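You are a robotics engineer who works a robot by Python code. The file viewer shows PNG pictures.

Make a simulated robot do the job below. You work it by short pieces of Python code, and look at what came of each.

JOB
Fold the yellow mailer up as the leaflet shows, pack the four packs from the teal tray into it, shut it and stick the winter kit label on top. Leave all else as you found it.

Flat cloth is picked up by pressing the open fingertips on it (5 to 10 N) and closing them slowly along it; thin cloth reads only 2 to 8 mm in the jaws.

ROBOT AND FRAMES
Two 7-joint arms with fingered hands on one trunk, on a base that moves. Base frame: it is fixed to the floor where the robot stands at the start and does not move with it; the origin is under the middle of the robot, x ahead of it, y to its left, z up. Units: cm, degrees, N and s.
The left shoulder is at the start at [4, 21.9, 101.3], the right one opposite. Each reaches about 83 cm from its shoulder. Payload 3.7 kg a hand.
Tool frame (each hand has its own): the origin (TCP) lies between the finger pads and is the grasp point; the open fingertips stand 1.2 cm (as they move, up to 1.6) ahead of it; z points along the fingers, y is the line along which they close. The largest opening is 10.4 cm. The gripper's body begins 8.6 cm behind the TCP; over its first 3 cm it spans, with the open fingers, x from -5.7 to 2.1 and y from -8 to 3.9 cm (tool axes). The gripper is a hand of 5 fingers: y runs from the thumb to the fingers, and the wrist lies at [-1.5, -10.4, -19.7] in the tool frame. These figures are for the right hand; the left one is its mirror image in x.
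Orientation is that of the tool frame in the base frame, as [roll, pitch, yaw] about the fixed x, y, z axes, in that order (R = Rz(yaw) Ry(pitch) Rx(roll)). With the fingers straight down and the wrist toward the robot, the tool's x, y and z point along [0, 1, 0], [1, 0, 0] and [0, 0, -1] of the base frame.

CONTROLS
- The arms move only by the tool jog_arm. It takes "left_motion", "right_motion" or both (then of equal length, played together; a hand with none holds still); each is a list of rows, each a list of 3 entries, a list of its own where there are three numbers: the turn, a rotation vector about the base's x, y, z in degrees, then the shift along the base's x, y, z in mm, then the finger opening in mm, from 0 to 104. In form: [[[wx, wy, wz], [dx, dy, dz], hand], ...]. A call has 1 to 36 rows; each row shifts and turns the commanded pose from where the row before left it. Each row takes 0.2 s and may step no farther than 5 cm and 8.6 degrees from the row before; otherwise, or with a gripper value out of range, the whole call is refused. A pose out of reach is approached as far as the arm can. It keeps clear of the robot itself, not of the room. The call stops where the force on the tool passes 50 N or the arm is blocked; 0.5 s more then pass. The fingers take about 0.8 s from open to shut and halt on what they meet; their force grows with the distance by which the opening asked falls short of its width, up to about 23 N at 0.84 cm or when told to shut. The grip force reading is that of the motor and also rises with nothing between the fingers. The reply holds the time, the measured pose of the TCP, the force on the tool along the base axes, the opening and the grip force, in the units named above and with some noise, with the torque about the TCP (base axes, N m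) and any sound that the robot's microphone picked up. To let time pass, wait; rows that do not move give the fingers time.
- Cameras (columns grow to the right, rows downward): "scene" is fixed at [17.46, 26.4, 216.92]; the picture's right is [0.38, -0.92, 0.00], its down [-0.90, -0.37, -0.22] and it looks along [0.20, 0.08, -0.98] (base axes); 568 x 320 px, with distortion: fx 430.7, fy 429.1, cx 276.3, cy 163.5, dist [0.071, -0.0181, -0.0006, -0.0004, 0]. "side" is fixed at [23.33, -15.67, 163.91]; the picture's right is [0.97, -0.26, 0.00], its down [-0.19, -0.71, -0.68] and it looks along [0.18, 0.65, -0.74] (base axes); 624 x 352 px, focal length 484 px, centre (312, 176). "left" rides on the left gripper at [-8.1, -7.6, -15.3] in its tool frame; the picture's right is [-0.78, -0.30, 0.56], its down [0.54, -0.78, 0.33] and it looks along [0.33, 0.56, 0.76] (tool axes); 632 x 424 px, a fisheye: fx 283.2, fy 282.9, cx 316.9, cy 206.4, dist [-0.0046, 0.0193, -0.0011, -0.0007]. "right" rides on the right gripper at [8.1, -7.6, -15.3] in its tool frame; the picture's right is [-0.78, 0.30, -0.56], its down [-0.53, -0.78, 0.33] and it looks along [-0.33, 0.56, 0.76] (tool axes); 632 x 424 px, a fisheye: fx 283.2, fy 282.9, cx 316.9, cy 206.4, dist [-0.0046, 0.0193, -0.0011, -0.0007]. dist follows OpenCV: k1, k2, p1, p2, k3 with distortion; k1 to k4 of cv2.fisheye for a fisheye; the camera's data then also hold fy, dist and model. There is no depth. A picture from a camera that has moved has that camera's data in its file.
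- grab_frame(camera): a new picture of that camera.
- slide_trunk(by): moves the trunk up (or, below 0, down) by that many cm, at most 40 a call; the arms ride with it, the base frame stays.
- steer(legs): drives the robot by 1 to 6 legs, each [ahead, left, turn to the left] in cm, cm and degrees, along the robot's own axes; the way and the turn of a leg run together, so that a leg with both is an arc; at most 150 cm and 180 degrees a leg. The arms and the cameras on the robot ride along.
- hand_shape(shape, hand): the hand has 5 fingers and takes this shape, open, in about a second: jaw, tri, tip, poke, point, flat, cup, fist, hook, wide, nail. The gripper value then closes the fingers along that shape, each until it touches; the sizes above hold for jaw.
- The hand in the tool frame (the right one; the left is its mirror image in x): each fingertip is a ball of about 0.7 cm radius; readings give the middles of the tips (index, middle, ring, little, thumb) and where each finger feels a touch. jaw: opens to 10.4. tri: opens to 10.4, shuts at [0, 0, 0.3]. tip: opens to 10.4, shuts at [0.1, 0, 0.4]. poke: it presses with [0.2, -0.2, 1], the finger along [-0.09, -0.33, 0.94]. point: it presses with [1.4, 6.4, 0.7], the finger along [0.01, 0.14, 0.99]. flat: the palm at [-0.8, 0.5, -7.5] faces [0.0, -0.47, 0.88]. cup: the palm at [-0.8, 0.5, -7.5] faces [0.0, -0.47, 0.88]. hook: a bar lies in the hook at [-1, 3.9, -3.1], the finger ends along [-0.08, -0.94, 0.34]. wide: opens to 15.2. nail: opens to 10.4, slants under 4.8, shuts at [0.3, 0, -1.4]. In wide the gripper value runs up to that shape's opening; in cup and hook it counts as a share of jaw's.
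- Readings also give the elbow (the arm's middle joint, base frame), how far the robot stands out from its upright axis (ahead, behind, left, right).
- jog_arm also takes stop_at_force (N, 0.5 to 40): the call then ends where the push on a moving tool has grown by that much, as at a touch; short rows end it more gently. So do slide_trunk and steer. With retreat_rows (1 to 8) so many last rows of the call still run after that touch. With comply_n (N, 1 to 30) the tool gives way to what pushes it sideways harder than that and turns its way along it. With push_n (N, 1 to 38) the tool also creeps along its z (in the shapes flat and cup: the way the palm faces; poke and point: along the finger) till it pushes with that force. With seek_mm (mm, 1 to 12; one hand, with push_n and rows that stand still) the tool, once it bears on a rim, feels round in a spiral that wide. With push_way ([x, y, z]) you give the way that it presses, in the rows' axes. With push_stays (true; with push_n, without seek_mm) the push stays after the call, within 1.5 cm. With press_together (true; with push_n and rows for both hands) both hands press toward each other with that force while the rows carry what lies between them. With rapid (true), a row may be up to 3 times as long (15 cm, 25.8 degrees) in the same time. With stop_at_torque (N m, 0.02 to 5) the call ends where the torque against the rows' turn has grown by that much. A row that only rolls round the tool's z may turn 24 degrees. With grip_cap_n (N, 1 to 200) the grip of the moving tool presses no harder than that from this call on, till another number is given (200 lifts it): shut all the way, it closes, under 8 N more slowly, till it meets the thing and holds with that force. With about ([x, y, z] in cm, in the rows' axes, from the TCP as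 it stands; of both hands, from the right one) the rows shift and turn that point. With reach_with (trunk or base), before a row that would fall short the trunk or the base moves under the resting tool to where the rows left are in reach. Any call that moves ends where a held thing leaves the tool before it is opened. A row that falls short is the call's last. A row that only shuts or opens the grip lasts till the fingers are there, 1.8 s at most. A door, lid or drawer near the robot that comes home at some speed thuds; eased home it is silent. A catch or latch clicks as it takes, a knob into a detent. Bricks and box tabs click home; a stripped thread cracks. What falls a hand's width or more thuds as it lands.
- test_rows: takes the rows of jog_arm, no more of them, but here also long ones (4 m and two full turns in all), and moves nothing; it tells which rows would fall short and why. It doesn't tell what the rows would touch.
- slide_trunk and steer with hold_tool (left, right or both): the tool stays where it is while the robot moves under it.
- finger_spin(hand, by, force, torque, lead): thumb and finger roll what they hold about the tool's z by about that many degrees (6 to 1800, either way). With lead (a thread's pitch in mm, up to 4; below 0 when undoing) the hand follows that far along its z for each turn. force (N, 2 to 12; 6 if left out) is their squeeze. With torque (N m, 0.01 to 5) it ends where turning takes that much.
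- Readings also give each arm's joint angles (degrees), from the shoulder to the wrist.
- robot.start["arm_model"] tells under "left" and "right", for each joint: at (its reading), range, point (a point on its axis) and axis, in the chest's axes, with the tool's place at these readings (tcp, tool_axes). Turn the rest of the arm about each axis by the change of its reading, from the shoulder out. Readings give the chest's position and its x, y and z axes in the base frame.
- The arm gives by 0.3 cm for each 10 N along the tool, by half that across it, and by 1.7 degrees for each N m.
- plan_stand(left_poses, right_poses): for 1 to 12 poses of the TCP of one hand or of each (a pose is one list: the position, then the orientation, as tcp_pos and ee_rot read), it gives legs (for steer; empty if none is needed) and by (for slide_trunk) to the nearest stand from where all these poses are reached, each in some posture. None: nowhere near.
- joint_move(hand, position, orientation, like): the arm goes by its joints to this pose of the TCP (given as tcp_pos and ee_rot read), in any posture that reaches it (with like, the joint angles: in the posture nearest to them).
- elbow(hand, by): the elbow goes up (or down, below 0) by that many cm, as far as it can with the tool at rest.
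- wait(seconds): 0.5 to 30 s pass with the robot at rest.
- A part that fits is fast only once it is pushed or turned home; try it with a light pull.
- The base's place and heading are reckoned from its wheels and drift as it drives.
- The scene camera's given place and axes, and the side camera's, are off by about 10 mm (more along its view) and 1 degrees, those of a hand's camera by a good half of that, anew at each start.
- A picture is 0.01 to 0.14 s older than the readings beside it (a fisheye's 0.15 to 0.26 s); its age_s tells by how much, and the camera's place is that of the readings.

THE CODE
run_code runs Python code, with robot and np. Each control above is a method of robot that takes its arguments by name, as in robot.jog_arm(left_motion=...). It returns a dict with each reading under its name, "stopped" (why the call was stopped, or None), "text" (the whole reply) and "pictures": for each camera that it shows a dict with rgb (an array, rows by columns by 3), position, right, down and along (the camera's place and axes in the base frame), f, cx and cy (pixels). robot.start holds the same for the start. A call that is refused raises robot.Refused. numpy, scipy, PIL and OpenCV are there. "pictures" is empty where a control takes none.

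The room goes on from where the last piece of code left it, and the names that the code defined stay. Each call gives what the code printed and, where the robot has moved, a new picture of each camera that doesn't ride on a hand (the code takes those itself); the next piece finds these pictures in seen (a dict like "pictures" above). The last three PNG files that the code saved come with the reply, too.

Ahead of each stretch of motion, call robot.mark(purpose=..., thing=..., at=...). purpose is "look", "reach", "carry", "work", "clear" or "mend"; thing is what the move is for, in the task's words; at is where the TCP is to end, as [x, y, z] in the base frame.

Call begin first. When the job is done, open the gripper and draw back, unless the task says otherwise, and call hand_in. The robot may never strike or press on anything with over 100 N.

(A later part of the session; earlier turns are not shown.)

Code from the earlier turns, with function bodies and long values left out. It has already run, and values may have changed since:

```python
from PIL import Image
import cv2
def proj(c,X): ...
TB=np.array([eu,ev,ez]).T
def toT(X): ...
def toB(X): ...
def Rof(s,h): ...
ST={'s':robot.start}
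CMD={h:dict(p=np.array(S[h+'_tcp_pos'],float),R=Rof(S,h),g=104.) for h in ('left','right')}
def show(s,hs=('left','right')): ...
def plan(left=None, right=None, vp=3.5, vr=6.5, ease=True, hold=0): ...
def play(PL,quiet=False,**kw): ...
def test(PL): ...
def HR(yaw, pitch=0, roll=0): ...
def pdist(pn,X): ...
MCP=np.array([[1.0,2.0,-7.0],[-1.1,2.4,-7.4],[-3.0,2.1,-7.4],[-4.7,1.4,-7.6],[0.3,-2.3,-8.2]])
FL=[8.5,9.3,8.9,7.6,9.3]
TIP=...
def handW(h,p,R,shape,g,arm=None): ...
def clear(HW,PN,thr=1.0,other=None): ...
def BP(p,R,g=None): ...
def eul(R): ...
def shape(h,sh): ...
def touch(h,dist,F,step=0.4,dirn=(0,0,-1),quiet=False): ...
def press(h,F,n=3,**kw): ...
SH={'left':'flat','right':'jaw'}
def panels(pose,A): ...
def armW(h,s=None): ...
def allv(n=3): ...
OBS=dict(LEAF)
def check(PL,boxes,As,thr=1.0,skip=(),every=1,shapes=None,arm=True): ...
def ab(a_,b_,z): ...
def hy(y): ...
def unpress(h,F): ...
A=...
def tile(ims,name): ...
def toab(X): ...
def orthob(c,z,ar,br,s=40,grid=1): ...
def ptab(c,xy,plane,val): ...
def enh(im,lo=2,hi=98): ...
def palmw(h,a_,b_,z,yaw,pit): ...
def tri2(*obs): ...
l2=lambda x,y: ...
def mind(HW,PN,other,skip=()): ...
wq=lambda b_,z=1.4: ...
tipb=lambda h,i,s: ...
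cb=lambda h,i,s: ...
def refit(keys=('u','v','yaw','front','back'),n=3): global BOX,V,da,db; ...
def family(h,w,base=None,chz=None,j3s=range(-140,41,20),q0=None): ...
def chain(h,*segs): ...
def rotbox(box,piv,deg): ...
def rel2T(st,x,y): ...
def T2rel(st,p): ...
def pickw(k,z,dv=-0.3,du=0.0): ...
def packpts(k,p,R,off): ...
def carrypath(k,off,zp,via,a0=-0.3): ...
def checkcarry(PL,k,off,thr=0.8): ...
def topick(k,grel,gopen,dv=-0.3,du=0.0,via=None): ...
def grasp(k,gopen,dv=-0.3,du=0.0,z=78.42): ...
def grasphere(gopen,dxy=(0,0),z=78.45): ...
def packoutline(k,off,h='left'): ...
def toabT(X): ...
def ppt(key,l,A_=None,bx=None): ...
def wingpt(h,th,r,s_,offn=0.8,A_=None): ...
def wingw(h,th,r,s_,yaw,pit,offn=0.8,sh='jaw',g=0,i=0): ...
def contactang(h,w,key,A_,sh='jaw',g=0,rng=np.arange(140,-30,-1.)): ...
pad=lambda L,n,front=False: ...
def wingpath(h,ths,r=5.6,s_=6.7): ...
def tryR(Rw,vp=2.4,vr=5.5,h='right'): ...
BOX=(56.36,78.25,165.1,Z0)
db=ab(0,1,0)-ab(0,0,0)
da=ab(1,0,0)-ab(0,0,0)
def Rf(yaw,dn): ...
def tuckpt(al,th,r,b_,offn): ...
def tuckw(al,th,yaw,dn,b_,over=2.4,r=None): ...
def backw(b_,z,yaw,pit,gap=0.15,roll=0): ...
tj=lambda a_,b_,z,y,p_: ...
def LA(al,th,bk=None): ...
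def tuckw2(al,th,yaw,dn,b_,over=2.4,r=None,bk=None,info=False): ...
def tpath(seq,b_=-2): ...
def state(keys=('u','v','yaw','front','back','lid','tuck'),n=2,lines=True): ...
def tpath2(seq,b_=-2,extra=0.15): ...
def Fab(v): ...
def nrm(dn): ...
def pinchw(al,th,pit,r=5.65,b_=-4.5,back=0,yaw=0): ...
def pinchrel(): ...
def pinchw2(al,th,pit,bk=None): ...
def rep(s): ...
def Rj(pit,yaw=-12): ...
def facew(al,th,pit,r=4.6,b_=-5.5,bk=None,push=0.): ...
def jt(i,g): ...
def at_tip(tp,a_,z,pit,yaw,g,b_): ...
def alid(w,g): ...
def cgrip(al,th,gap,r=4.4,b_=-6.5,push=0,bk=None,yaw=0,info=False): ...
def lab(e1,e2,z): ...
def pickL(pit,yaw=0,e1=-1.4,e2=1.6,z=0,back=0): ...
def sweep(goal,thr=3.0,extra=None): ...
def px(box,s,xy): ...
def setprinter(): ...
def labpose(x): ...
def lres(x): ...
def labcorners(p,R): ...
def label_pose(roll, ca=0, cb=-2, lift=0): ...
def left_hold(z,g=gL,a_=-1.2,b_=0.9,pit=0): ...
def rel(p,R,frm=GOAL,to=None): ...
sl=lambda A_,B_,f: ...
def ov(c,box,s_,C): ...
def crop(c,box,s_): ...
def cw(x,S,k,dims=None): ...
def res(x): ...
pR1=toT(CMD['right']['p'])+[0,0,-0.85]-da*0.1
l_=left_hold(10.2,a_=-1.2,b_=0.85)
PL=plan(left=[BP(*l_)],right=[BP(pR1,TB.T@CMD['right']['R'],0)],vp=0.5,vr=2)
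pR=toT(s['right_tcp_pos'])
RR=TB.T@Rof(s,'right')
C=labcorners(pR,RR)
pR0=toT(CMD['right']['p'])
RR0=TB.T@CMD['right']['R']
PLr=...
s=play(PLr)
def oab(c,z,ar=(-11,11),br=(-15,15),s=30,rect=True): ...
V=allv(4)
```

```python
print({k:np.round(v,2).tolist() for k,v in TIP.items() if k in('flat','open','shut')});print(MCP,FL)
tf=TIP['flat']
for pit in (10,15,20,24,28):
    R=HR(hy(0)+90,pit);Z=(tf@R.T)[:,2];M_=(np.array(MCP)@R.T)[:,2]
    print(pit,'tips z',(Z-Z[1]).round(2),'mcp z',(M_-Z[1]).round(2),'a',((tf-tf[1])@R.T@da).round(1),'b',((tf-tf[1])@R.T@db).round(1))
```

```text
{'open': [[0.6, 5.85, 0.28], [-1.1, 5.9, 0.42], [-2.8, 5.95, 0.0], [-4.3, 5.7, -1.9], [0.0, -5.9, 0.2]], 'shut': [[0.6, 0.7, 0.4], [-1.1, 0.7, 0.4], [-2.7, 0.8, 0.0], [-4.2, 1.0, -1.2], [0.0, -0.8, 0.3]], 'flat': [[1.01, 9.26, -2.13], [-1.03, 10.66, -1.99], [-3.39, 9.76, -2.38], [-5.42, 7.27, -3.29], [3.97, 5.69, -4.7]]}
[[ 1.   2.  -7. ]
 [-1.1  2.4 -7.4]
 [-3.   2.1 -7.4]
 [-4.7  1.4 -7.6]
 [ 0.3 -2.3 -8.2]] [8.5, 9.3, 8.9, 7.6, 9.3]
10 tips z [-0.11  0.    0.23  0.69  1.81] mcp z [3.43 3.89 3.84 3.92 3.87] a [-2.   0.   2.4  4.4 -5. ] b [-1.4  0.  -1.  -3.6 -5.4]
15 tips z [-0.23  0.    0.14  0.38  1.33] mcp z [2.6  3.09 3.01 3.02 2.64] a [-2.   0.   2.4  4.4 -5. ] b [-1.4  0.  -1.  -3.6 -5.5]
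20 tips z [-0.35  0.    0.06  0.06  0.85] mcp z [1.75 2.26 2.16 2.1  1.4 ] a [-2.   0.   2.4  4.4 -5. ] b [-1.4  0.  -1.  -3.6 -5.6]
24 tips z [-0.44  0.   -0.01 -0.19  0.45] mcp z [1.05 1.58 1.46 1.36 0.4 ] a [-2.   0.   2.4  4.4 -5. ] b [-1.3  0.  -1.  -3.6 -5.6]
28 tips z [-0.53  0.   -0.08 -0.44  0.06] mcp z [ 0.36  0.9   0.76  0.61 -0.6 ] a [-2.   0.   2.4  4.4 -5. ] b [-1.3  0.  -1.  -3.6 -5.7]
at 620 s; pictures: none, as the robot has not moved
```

```python
best=min(np.arange(-10,10.1,.5),key=lambda r:np.ptp((tf[:4]@HR(hy(0)+90,15,r).T)[:,2]));RF=HR(hy(0)+90,15,best);print(best,((tf-tf[1])@RF.T)[:,2].round(2))
def fl_at(a_,b_,z,R=None): R=RF if R is None else R;return (ab(a_,b_,z)-R@tf[1],R,104)
pR0=toT(CMD['right']['p']);RR0=TB.T@CMD['right']['R']
print('flat tips now',[toabT(pR0+RR0@t).round(1) for t in tf])
print('shape change',clear(handW('right',pR0,RR0,'flat',104),{**panels(BOX,A),**OBS},2,armW('left')))
g0=CMD['right']['g'];CMD['right']['g']=104
ws=[fl_at(1.6,-3.0,14.5,sl(RR0,RF,.62)),fl_at(0.6,-1.9,10.9),fl_at(0.5,-1.7,9.5)]
PLa=chain('right',(ws,dict(vp=2.5,vr=6.5)))
print(len(PLa['right']),test(PLa));arms=check(PLa,BOX,A,thr=1.0,shapes={'right':'flat'})
print([toab(p).round(1) for p,R,g in PLa['right']]);print(arms['right'][-1][0].round(),arms['right'][-1][2][[3,5]].round())
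PLb={'right':[BP(*fl_at(a_,b_,8.8)) for a_,b_ in [(0.5,-1.7),(-1,-1.7),(-2.9,-1.7),(-2.9,-3.9),(0,-3.9),(2.4,-3.9)]]}
arms=check(PLb,BOX,A,thr=0.6,shapes={'right':'flat'},skip=('lid',))
CMD['right']['g']=g0
```

```text
5.0 [-0.05  0.   -0.06 -0.01  1.76]
flat tips now [array([ 2.8, -6.2, 22.7]), array([ 4.8, -5.4, 23.9]), array([ 7.2, -6.1, 23.3]), array([ 9.2, -8.1, 21.6]), array([ -0.1, -10.2,  20.6])]
shape change []
9 every row is in reach
right fingertips at the last pose, as now bent (base frame): [[28.1, 83.0, 82.0], [29.9, 82.5, 81.9], [31.4, 82.1, 82.0], [33.0, 81.6, 83.1], [28.1, 80.3, 81.3]]
3 right ['middle3~OTHER.palm 2.1']
4 right ['middle3~OTHER.index1 1.9']
5 right ['middle3~OTHER.index1 1.7']
6 right ['middle3~OTHER.index2 1.9']
7 right ['middle3~OTHER.index3 1.8']
8 right ['index3~lid 0.5', 'middle3~OTHER.index3 1.4']
[array([ 3.6, -8.8, 12.8]), array([ 2.9, -9.3, 11.6]), array([ 2.1, -9.8, 10.1]), array([  1.2, -10.3,   8.7]), array([  0.4, -10.8,   7.2]), array([ -0.1, -11.2,   6.8]), array([ -0.5, -11.5,   6.5]), array([ -0.9, -11.6,   6.1]), array([ -0.9, -11.5,   4.9])]
[ 10.  12. -28. 110.  36. -64. -17.] [[25. 37. 88.]
 [47. 54. 98.]]
0 right ['middle3~OTHER.index3 1.3']
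1 right ['ring3~OTHER.index3 2.1']
2 right ['middle3~OTHER.thumb3 1.2']
5 right ['little3~back 0.4']
at 620 s; pictures: scene, side
```

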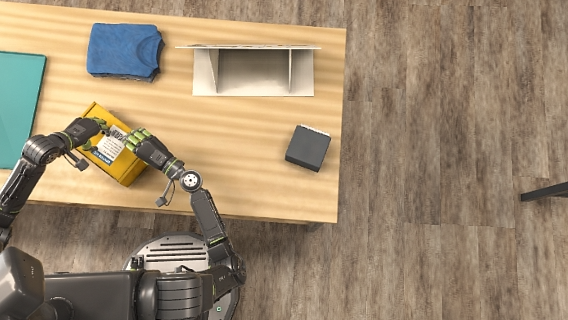

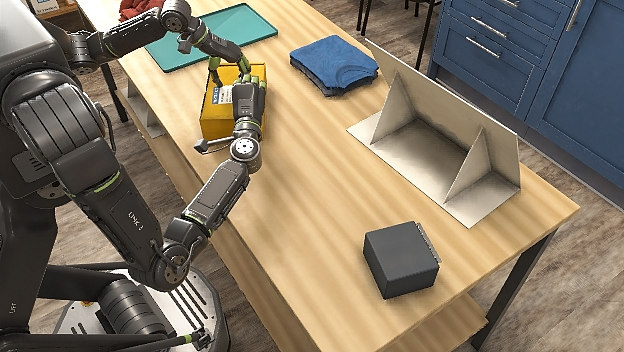

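```python
s=press('left',8,n=2);rep(s)
robot.mark(purpose='reach',thing='winter kit label',at=toB(fl_at(0.5,-1.7,8.8)[0]).round(1).tolist())
s=shape('right','flat');SH['right']='flat';CMD['right']['g']=104
PLa=chain('right',(ws,dict(vp=2.5,vr=6.5)))
s=play(PLa)
print([toab(np.array(s['right_tcp_pos'])+Rof(s,'right')@np.array(t)).round(2) for t in s['right_fingertips']])
robot.mark(purpose='work',thing='winter kit label',at=toB(fl_at(0.5,-1.7,8.8)[0]).round(1).tolist())
s=touch('right',1.2,2.5,step=0.3)
rep(s);print([toab(np.array(s['right_tcp_pos'])+Rof(s,'right')@np.array(t)).round(2) for t in (s.get('right_touch') or []) if t is not None])
V=allv(3)
tile([oab(V['left'],8.1),V['left']['rgb']],'d.png')
```

```text
t 621.0 stopped None
left T [60.27 78.39 86.08] err [ 0.12 -0.16 -0.93] rot err [-0.1 -0.7  0.3] F [-0.55 -1.29  7.2 ] w 3.99 ff 0.1 q [ 32.  26. -35. 105.  36. -77.   9.]
  | left_mean force: [-0.17, -0.81, 5.77]
  | left_still pressing with: 8
  | left_touch: [[-1.01, 2.81, 1.14], -, -, -, -]
  | right_mean force: [0.08, 0.11, 0.06]
  | left joints allow a turn about the tool's z of: [180.0, -90.0]
F [ 0.26 -1.38  7.2 ] FR [ 0.4  -0.72 -0.1 ] tcp [-0.94  1.05  9.18]
[array([1.98, 0.36, 8.07])]
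[[1.09, 9.5, -2.21], [-1.1, 10.09, -1.39], [-3.29, 9.15, -1.77], [-5.51, 7.11, -3.21], [4.51, 5.37, -4.55]] 9.6
t 624.9 stopped None
right T [53.45 67.98 82.02] err [0.12 0.02 0.19] rot err [ 0.2 -0.4 -0.1] F [ 1.17  0.02 -0.4 ] w 0.01 ff 0.1 q [ 14.  18. -34. 110.  38. -59. -10.]
  | left_still pressing with: 8
  | left_touch: [[-0.96, 2.8, 1.14], -, -, -, -]
  | right joints allow a turn about the tool's z of: [50.0, -200.0]
[array([-1.55, -2.99,  9.6 ]), array([ 0.65, -1.64,  9.76]), array([ 2.85, -2.61,  9.77]), array([ 5.03, -5.1 , 10.14]), array([-4.49, -7.26, 11.46])]
t 627.0 stopped None
right T [53.38 67.92 80.91] err [ 0.04 -0.04  0.28] rot err [ 0.5 -0.5  0. ] F [ 0.63 -0.01  1.8 ] w 0.01 ff 0.1 q [ 13.  18. -34. 109.  38. -57. -11.]
  | left_still pressing with: 8
  | left_touch: [[-0.93, 2.85, 1.18], -, -, -, -]
  | right_touch: [[1.13, 9.28, -1.59], [-1.11, 10.41, -1.4], [-3.33, 9.65, -1.88], -, -]
  | right joints allow a turn about the tool's z of: [50.0, -200.0]
F [-3.34 -0.26  7.9 ] FR [0.53 0.35 1.8 ] tcp [-1.14  1.11  9.18]
[array([1.81, 0.5 , 8.03])]
[array([-1.69, -2.98,  8.11]), array([ 0.56, -1.84,  8.06]), array([ 2.79, -2.7 ,  8.13])]
at 627 s; pictures: scene, side, d.png
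```

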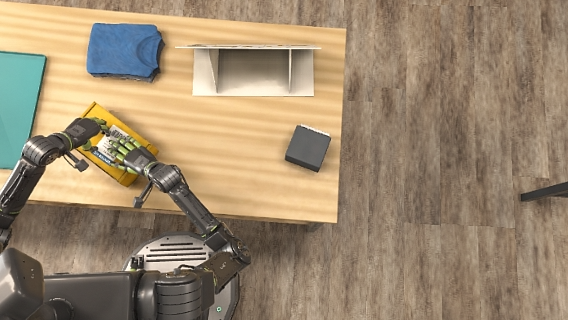

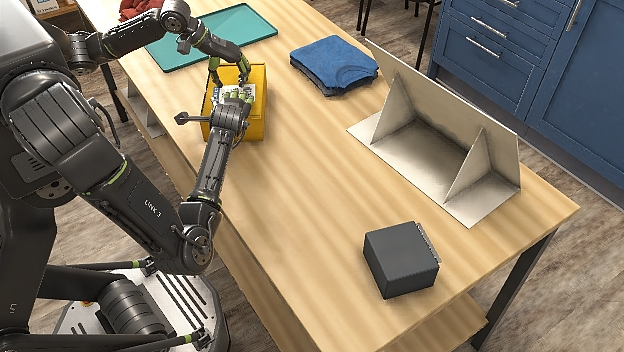

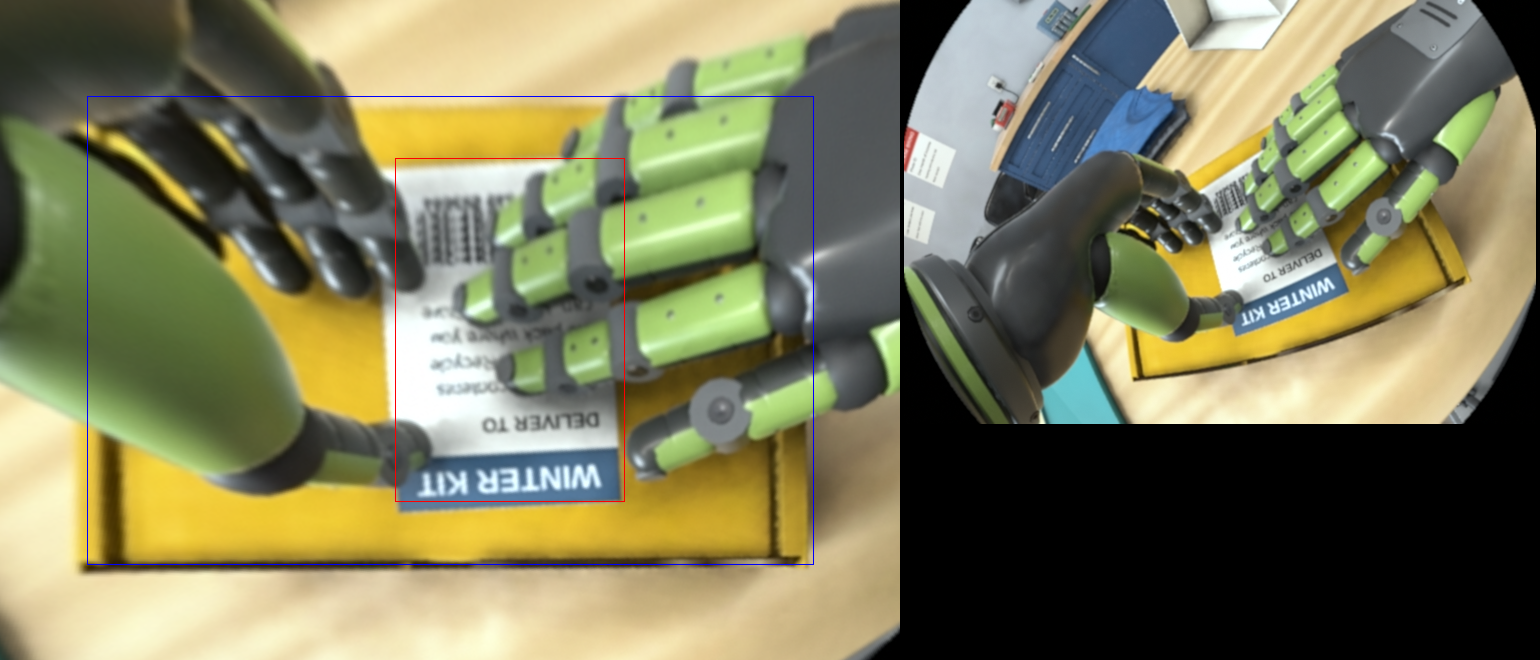

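```python
def rub(path,F,still=0,step=0.6,**kw):
    rows=[[[0,0,0],[0,0,0],104]]*still
    for a_,b_ in path:
        d=toB(da*a_+db*b_);n=int(np.ceil(np.linalg.norm(d)/step));rows=rows+[[[0,0,0],(d/n*10).round(2).tolist(),104]]*n
    s=robot.jog_arm(right_motion=rows,push_n=F,push_way=[0,0,-1],push_stays=True,**kw);ST['s']=s;CMD['right']['p']=np.array(s['right_tcp_pos']);show(s,['right']);rep(s)
    print([toab(np.array(s['right_tcp_pos'])+Rof(s,'right')@np.array(t)).round(2) for t in (s.get('right_touch') or []) if t is not None]);return s
s=rub([(-1.4,0)],8,still=4,step=0.5)
V=allv(3)
tile([oab(V['left'],8.1),oab(V['scene'],8.1)],'d.png')
```

```text
t 628.9 stopped None
right T [52.44 68.66 80.51] err [0. 0. 0.] rot err [ 1.5 -0.9 -0.5] F [ 2.26 -1.73  6.9 ] w 0.01 ff 0.2 q [ 11.  18. -35. 110.  35. -55. -10.]
  | left_still pressing with: 8
  | left_touch: [[-1.07, 2.87, 1.15], -, -, -, -]
  | right_still pressing with: 8
  | right_touch: [-, [-1.18, 10.41, -1.58], [-3.45, 9.62, -2.15], -, -]
  | right joints allow a turn about the tool's z of: [50.0, -200.0]
F [-2.08 -0.34  7.3 ] FR [ 2.84 -0.18  6.9 ] tcp [-1.13  1.09  9.17]
[array([1.86, 0.35, 8.05])]
[array([-0.48, -1.89,  8.01]), array([ 1.8 , -2.83,  8.15])]
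at 629 s; pictures: scene, side, d.png
```

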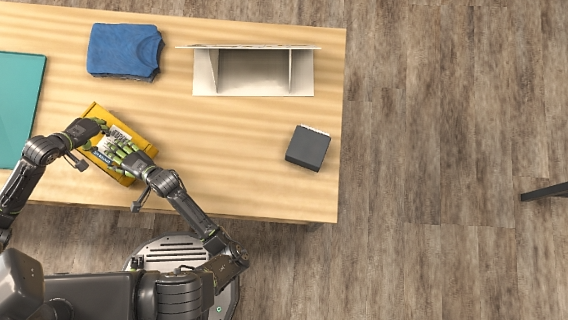

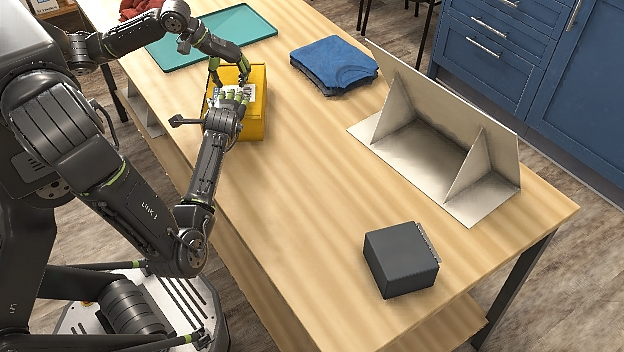

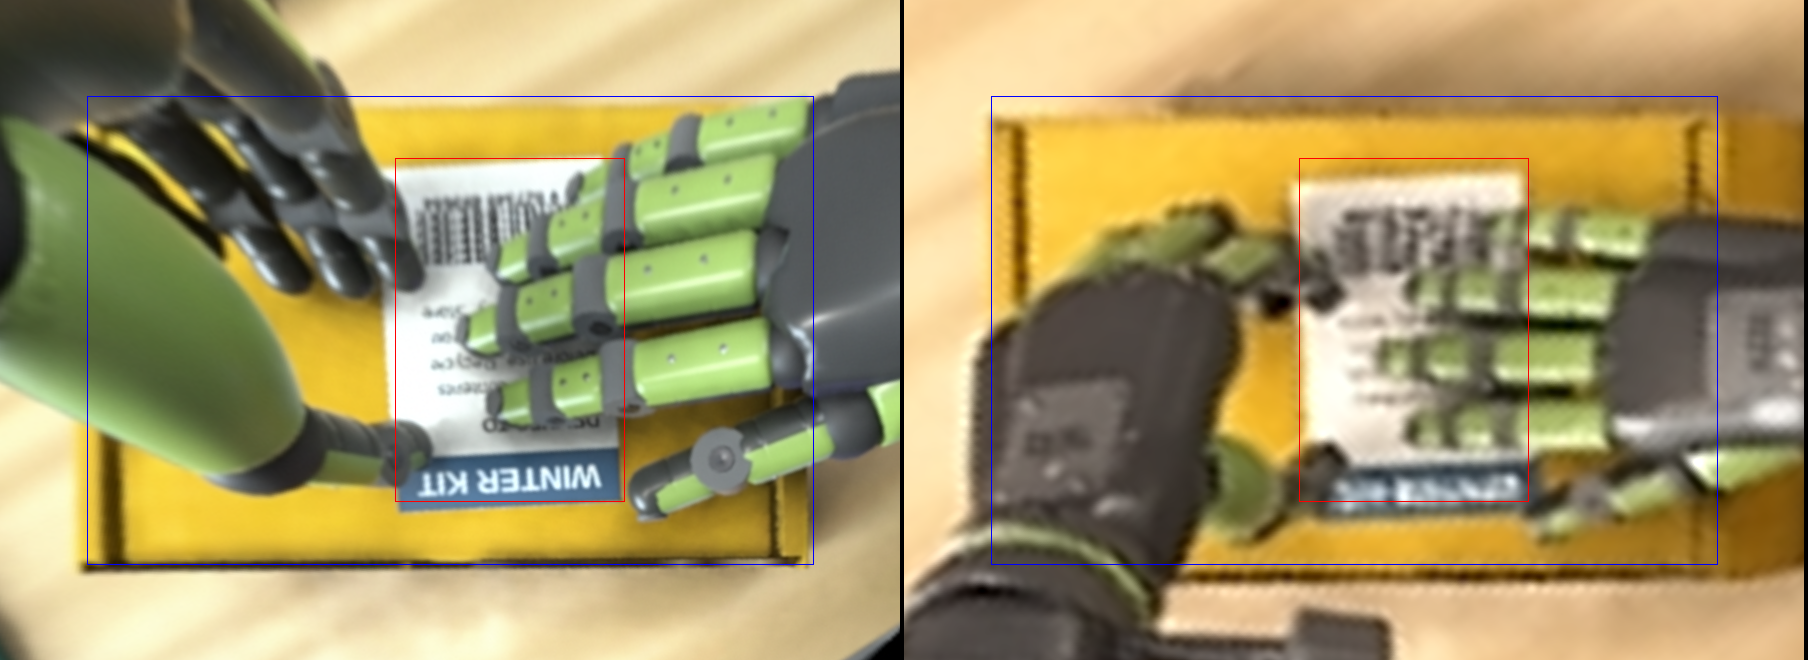

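```python
robot.mark(purpose='work',thing='winter kit label',at=toB(fl_at(3.3,-3.9,8.8)[0]).round(1).tolist())
s=rub([(-3.4,0),(-0.3,-1.0),(0.5,-1.0),(7.2,0)],8,step=0.9)
V=allv(3)
tile([oab(V['left'],8.1),oab(V['scene'],8.1)],'d.png')
```

```text
t 632.6 stopped None
right T [54.47 65.08 80.54] err [0. 0. 0.] rot err [ 1.8 -1.5  1.1] F [-3.9   2.18  9.6 ] w 9.59 ff 0.0 q [ 13.  24. -33. 108.  45. -53. -16.]
  | left_still pressing with: 8
  | left_touch: [[-1.03, 2.75, 1.13], -, -, -, -]
  | right_still pressing with: 8
  | right_touch: [-, [-1.17, 10.51, -1.34], [-3.27, 9.65, -1.93], -, -]
  | right joints allow a turn about the tool's z of: [60.0, -190.0]
F [2.17 0.78 7.3 ] FR [-4.46 -0.35  9.6 ] tcp [-0.97  1.02  9.21]
[array([1.89, 0.32, 8.12])]
[array([ 2.87, -3.58,  7.92]), array([ 5.01, -4.53,  8.08])]
at 633 s; pictures: scene, side, d.png
```

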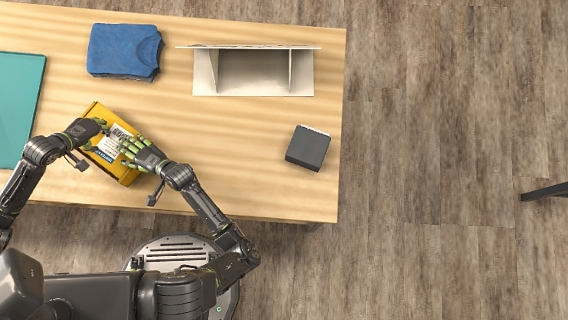

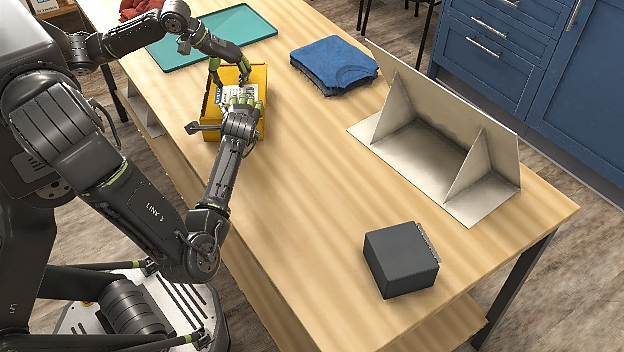

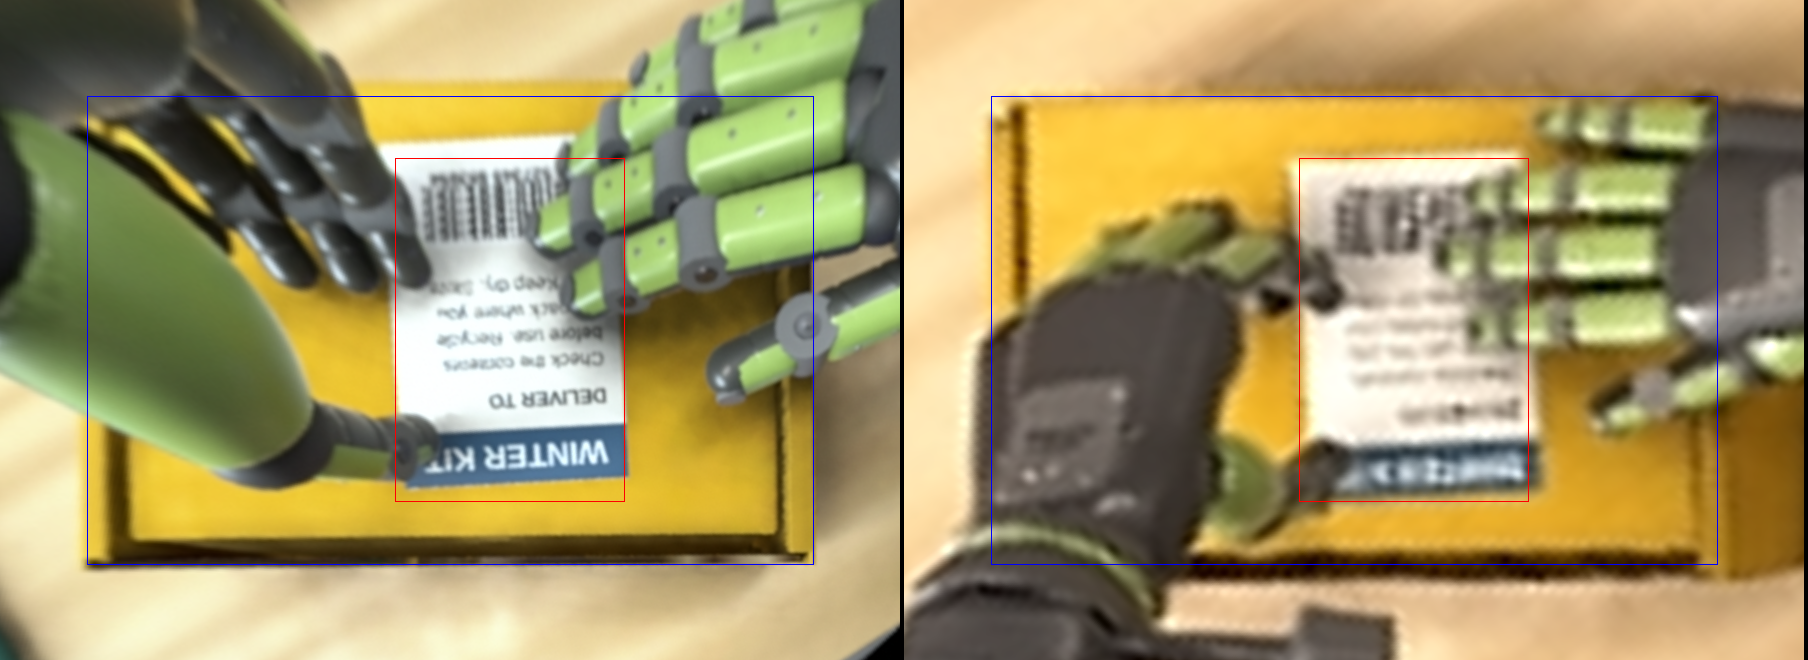

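```python
unpress('left',8)
pL0=toT(ST['s']['left_tcp_pos']);RL0=TB.T@CMD['left']['R'];CMD['left']['p']=np.array(ST['s']['left_tcp_pos'],float)
pLe=ab(-5,10,21)
PLl=plan(left=[BP(pL0+[0,0,2.5],RL0,42),BP(pL0+[0,0,6.5]+db*3.5-da*1.5,RL0,70),BP(pLe,RL0,104)],vp=2.6)
check(PLl,BOX,A,thr=1.0)
robot.mark(purpose='clear',thing='winter kit label',at=toB(pLe).round(1).tolist())
s=play(PLl);print(Fab(s['right_ft_force']))
robot.mark(purpose='work',thing='winter kit label',at=toB(fl_at(-3.8,0.7,8.8)[0]).round(1).tolist())
V=allv(2);im0=oab(V['left'],8.1)
s=rub([(0.6,1.5),(0.2,1.9),(-0.8,1.0),(-7.0,0)],7,step=0.9)
V=allv(3)
tile([im0,oab(V['left'],8.1)],'d.png')
tile([oab(V['scene'],8.1),V['left']['rgb']],'e.png')
```

```text
t 635.3 stopped None
left T [61.66 88.25 97.38] err [-0.2   0.15 -0.52] rot err [ 0.1 -0.2 -0.2] F [-1.1   0.48 -0.2 ] w 10.11 ff 0.1 q [ 43.  35. -24. 104.  53. -89.   2.]
  | right_still pressing with: 8
  | right_touch: [-, [-1.05, 10.38, -1.39], [-3.32, 9.66, -1.96], -, -]
  | left joints allow a turn about the tool's z of: [160.0, -60.0]
[-2.6   0.04  9.6 ]
t 638.8 stopped None
right T [51.24 72.39 80.52] err [0. 0. 0.] rot err [ 1.2 -0.9 -0.3] F [ 1.75 -2.29  6.9 ] w 9.59 ff 0.1 q [ 12.  13. -39. 109.  29. -56.  -6.]
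  | right_still pressing with: 7
  | right_touch: [-, [-1.1, 10.46, -1.51], [-3.31, 9.64, -2.05], -, -]
  | right joints allow a turn about the tool's z of: [40.0, -200.0]
F [ 0.76 -0.52 -1.1 ] FR [ 2.73 -0.94  6.9 ] tcp [-5.09 10.03 20.45]
[]
[array([-3.67,  0.65,  7.92]), array([-1.45, -0.29,  8.04])]
at 639 s; pictures: scene, side, d.png, e.png
```

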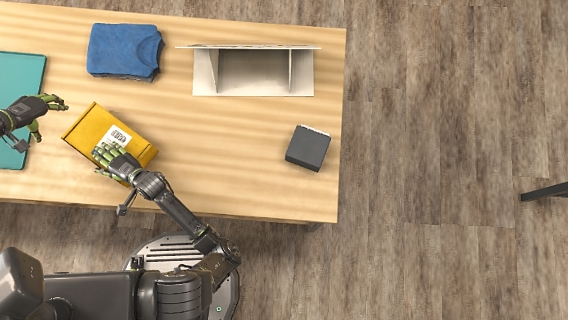

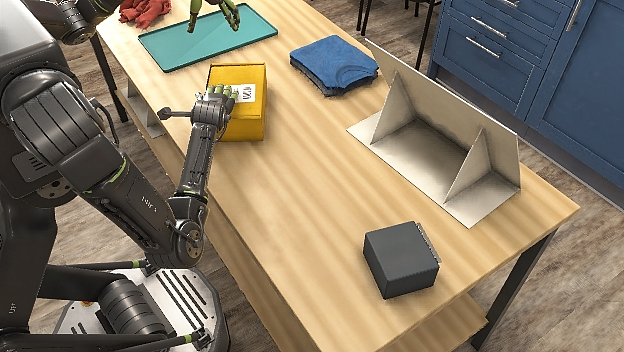

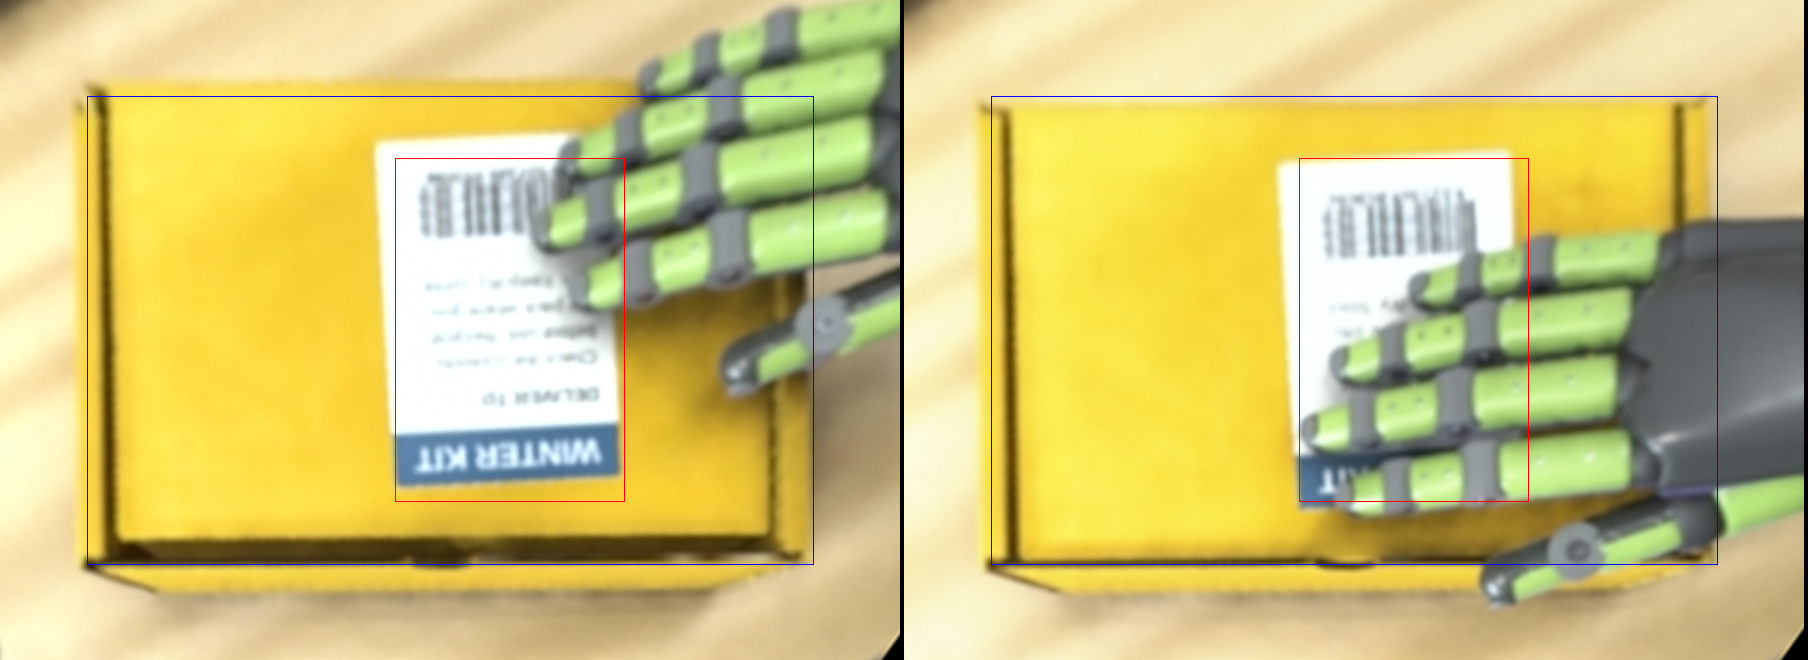

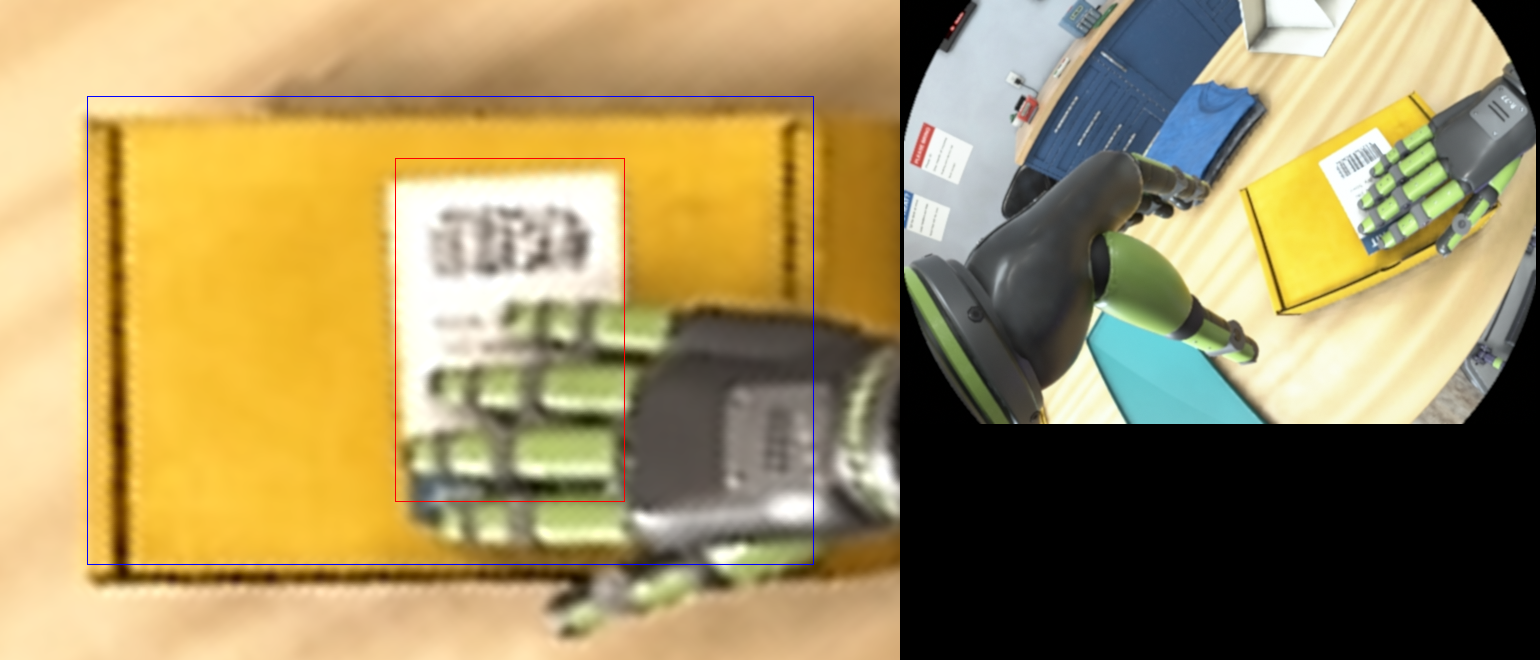

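```python
p0=toT(ST['s']['right_tcp_pos']);CMD['right']['p']=np.array(ST['s']['right_tcp_pos'],float);R0=TB.T@CMD['right']['R']
pe=p0+[0,0,14]-db*17-da*1
PL=plan(right=[BP(p0+[0,0,2.5],R0,104),BP(p0+[0,0,8]-db*5,R0,104),BP(pe,R0,104)],vp=3.0)
arms=check(PL,BOX,A,thr=0.5);print(arms['right'][-1][0].round(),arms['right'][-1][1])
robot.mark(purpose='clear',thing='yellow mailer',at=toB(pe).round(1).tolist())
s=play(PL)
s=robot.wait(seconds=2);ST['s']=s
state(('u','v','yaw','front','back','lid'),3,lines=False)
tile([oab(V['left'],8.1,rect=False),oab(V['scene'],8.1,rect=False)],'d.png')
tile([crop(V['left'],(300,60,632,350),3),crop(V['side'],(185,45,290,155),8)],'e.png')
tile([V['left']['rgb'],V['right']['rgb']],'f.png')
```

```text
7 right ['IK [  8.  33. -21. 143.  51. -78.   4.]']
8 right ['IK [  8.  35. -18. 143.  56. -77.   3.]']
[  8.  35. -18. 143.  56. -77.   3.] (np.float64(2.022828948563726), np.float64(5.646033139645681))
t 641.3 stopped None
right T [43.05 61.59 92.27] err [ 2.06  2.79 -2.25] rot err [ 0.1 -0.3  0.2] F [ 0.51 -0.07  0.1 ] w 9.59 ff 0.1 q [  6.  29. -26. 144.  40. -77.   5.]
  | right hand out of reach, approached as far as the arm can: row 8 (row 8: joint 4 at its end (1 is at the shoulder); short by 2.7 cm and 0.0 degrees)
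  | right joints allow a turn about the tool's z of: [0.0, -280.0]
u=60.3(0.1) v=77.3(0.1) yaw=147.0(0.3) front=89.1(1.7) back=88.7(0.8) lid=106.6(1.7) cost 1675
tilt 105.3 tip [-5.22  0.   -3.35] hinge [7.78 0.   7.97] front top [-7.72 -0.    7.97]
at 643 s; pictures: scene, side, d.png, e.png, f.png
```

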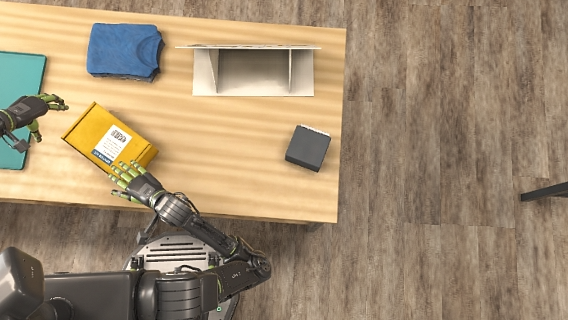

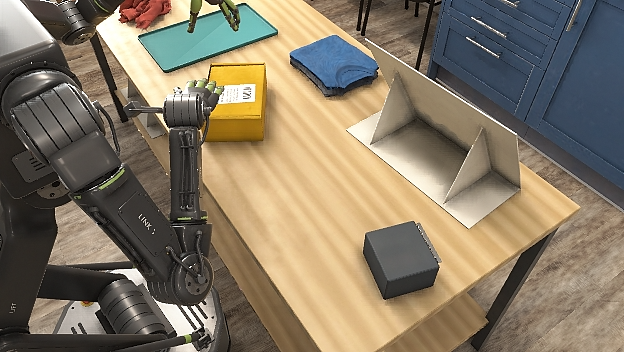

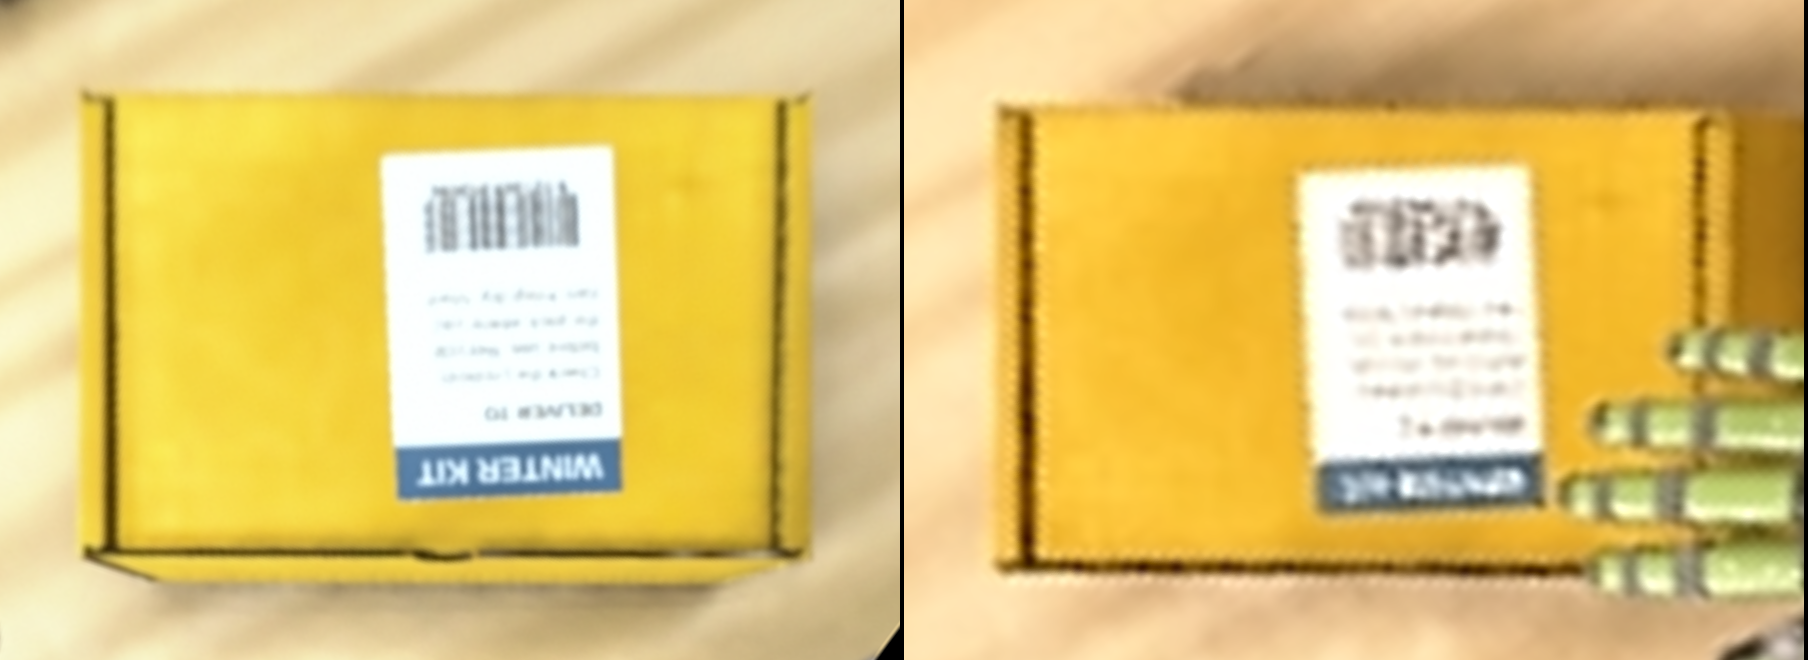

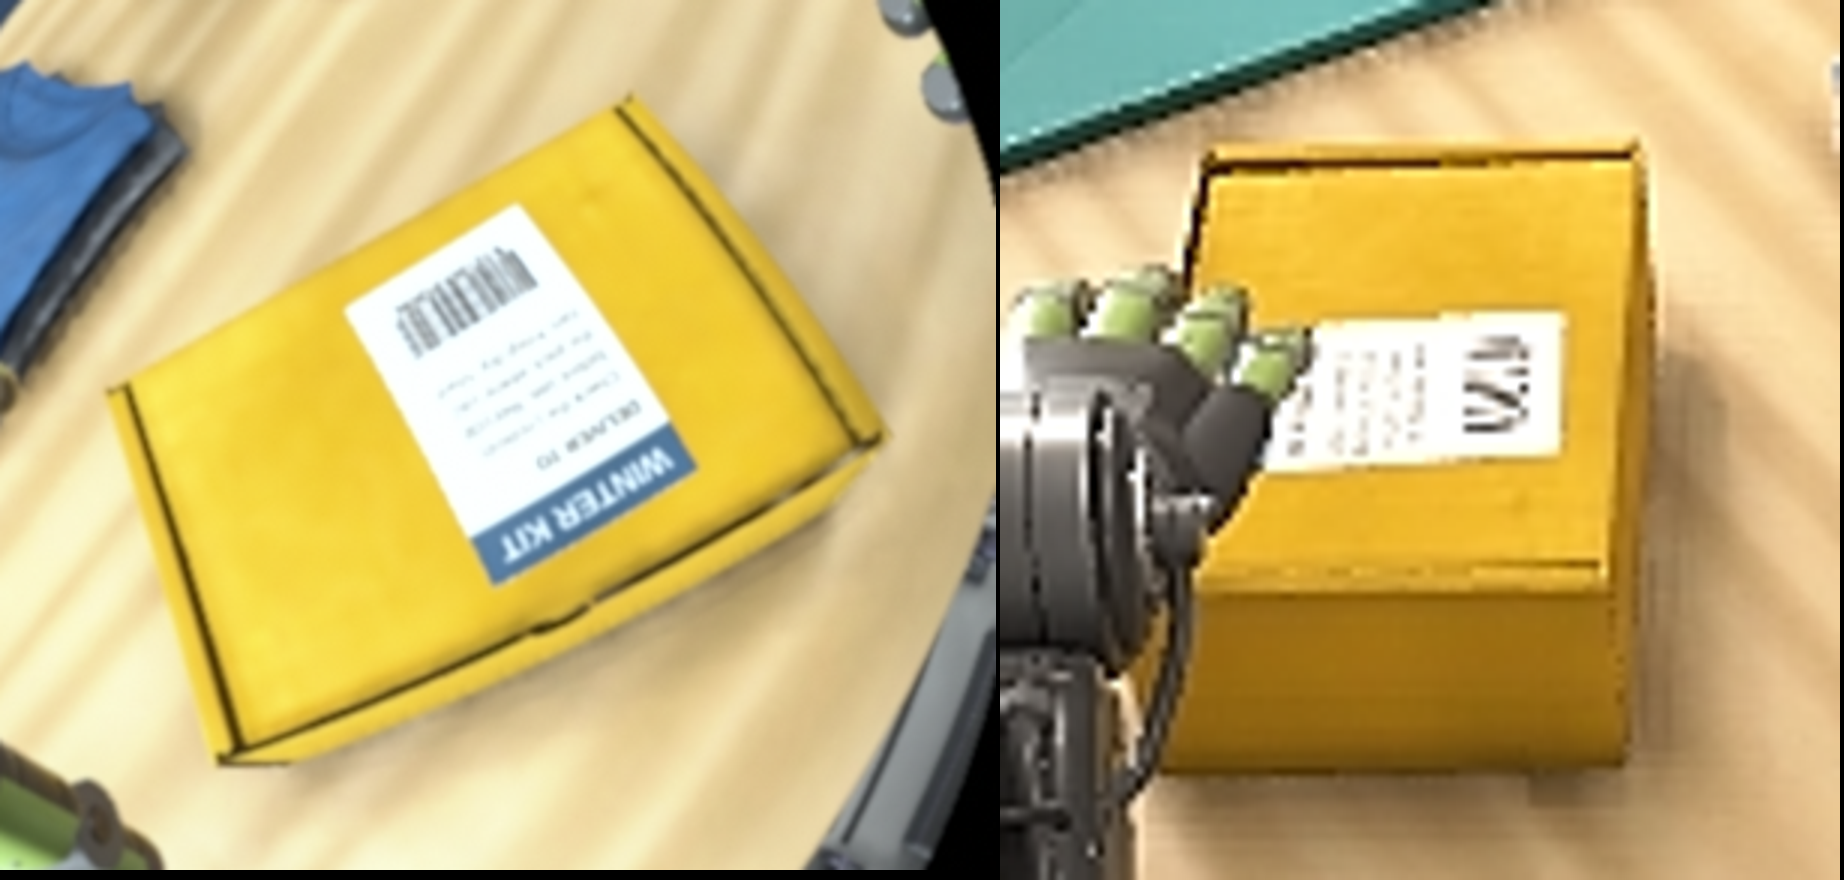

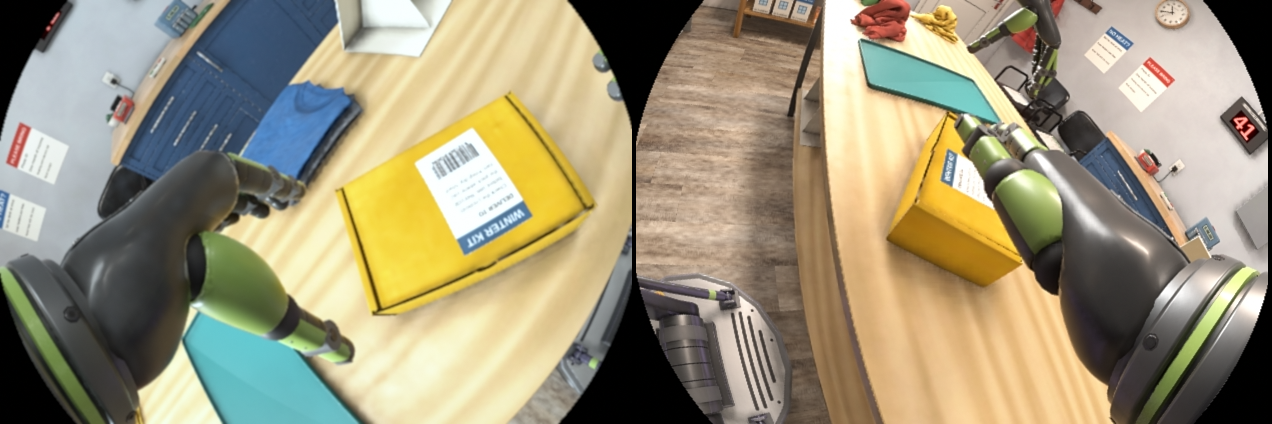

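```python
A['lid']=89.6
PN={**panels(BOX,A),**OBS}
for h in('left','right'):
    X,r,N=armW(h);print(h,sorted([(round(float((pdist(pn,X)-r).min()),1),k) for k,pn in PN.items()])[:3])
P0=robot.start['pictures']
im=np.vstack([np.hstack([np.pad(P0['scene']['rgb'],((0,32),(0,0),(0,0))),P0['side']['rgb']]),np.hstack([np.pad(V['scene']['rgb'],((0,32),(0,0),(0,0))),V['side']['rgb']])])
Image.fromarray(im).resize((int(im.shape[1]*1.5),int(im.shape[0]*1.5)),Image.LANCZOS).save('d.png')
# lid height from two cameras at the label's corners
bL,bS=(300,60,632,350),(185,45,290,155)
for k,l_,s_ in(('fl',(343,311),(1563-1000,313)),('fr',(519,203),(1560-1000,453))):
    X,e=tri2((V['left'],px(bL,3,l_)),(V['side'],px(bS,8,s_)));print(k,toab(X).round(2),e)
print(s['text'][:1500])
```

```text
left [(11.0, 'lid'), (11.0, 'wingM'), (11.2, 'innerM')]
right [(11.0, 'lid'), (11.0, 'wingP'), (11.2, 'innerP')]
fl [5.46 2.18 7.94] [0.36, 0.36]
fr [ 5.76 -5.57  8.02] [0.34, 0.34]
time: 643.3
left_tcp_pos: [29.92, 103.44, 97.34]
left_ee_rot: [179.8, -0.1, 81.3]
left_ft_force: [-0.2, -0.1, -0.5]
left_mean force: [0.16, -0.05, -0.02]
left_moment: [0.02, -0.02, 0.0]
left_gripper_width: 10.11
left_finger_force: 0.1
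left_shape: jaw
left_fingertips: [[-0.61, 5.69, 0.36], [1.08, 5.88, 0.49], [2.84, 6.0, -0.03], [4.31, 5.68, -1.88], [0.02, -6.01, 0.19]]
left_joint angles: [43.4, 35.1, -24.2, 104.1, 53.3, -88.7, 1.8]
left_elbow: [-4.6, 109.35, 101.11]
right_tcp_pos: [20.79, 72.23, 92.26]
right_ee_rot: [164.8, -4.7, 165.5]
right_ft_force: [-0.6, -0.2, 0.6]
right_mean force: [0.12, -0.02, 0.05]
right_moment: [-0.05, -0.03, -0.02]
right_gripper_width: 9.59
right_finger_force: 0.0
right_shape: flat
right_fingertips: [[1.05, 9.6, -2.52], [-1.09, 10.6, -1.97], [-3.2, 9.8, -2.42], [-5.44, 7.53, -3.63], [4.15, 5.58, -4.72]]
right_joint angles: [6.2, 29.3, -25.9, 144.0, 40.1, -76.9, 4.6]
right_elbow: [13.08, 34.0, 91.2]
trunk travel left (down, up): [-42.6, 4.6]
robot x, y, heading: [-9.72, 63.8, 24.2]
stands out: [60.6, 32.6, 47.2, 43.9]
chest position: [-9.84, 63.93, 118.79]
chest axes: [[0.9124, 0.4094, -0.0014], [-0.4094, 0.9124, -0.0004], [0.0012, 0.001, 1.0]]
at 643 s; pictures: d.png
```

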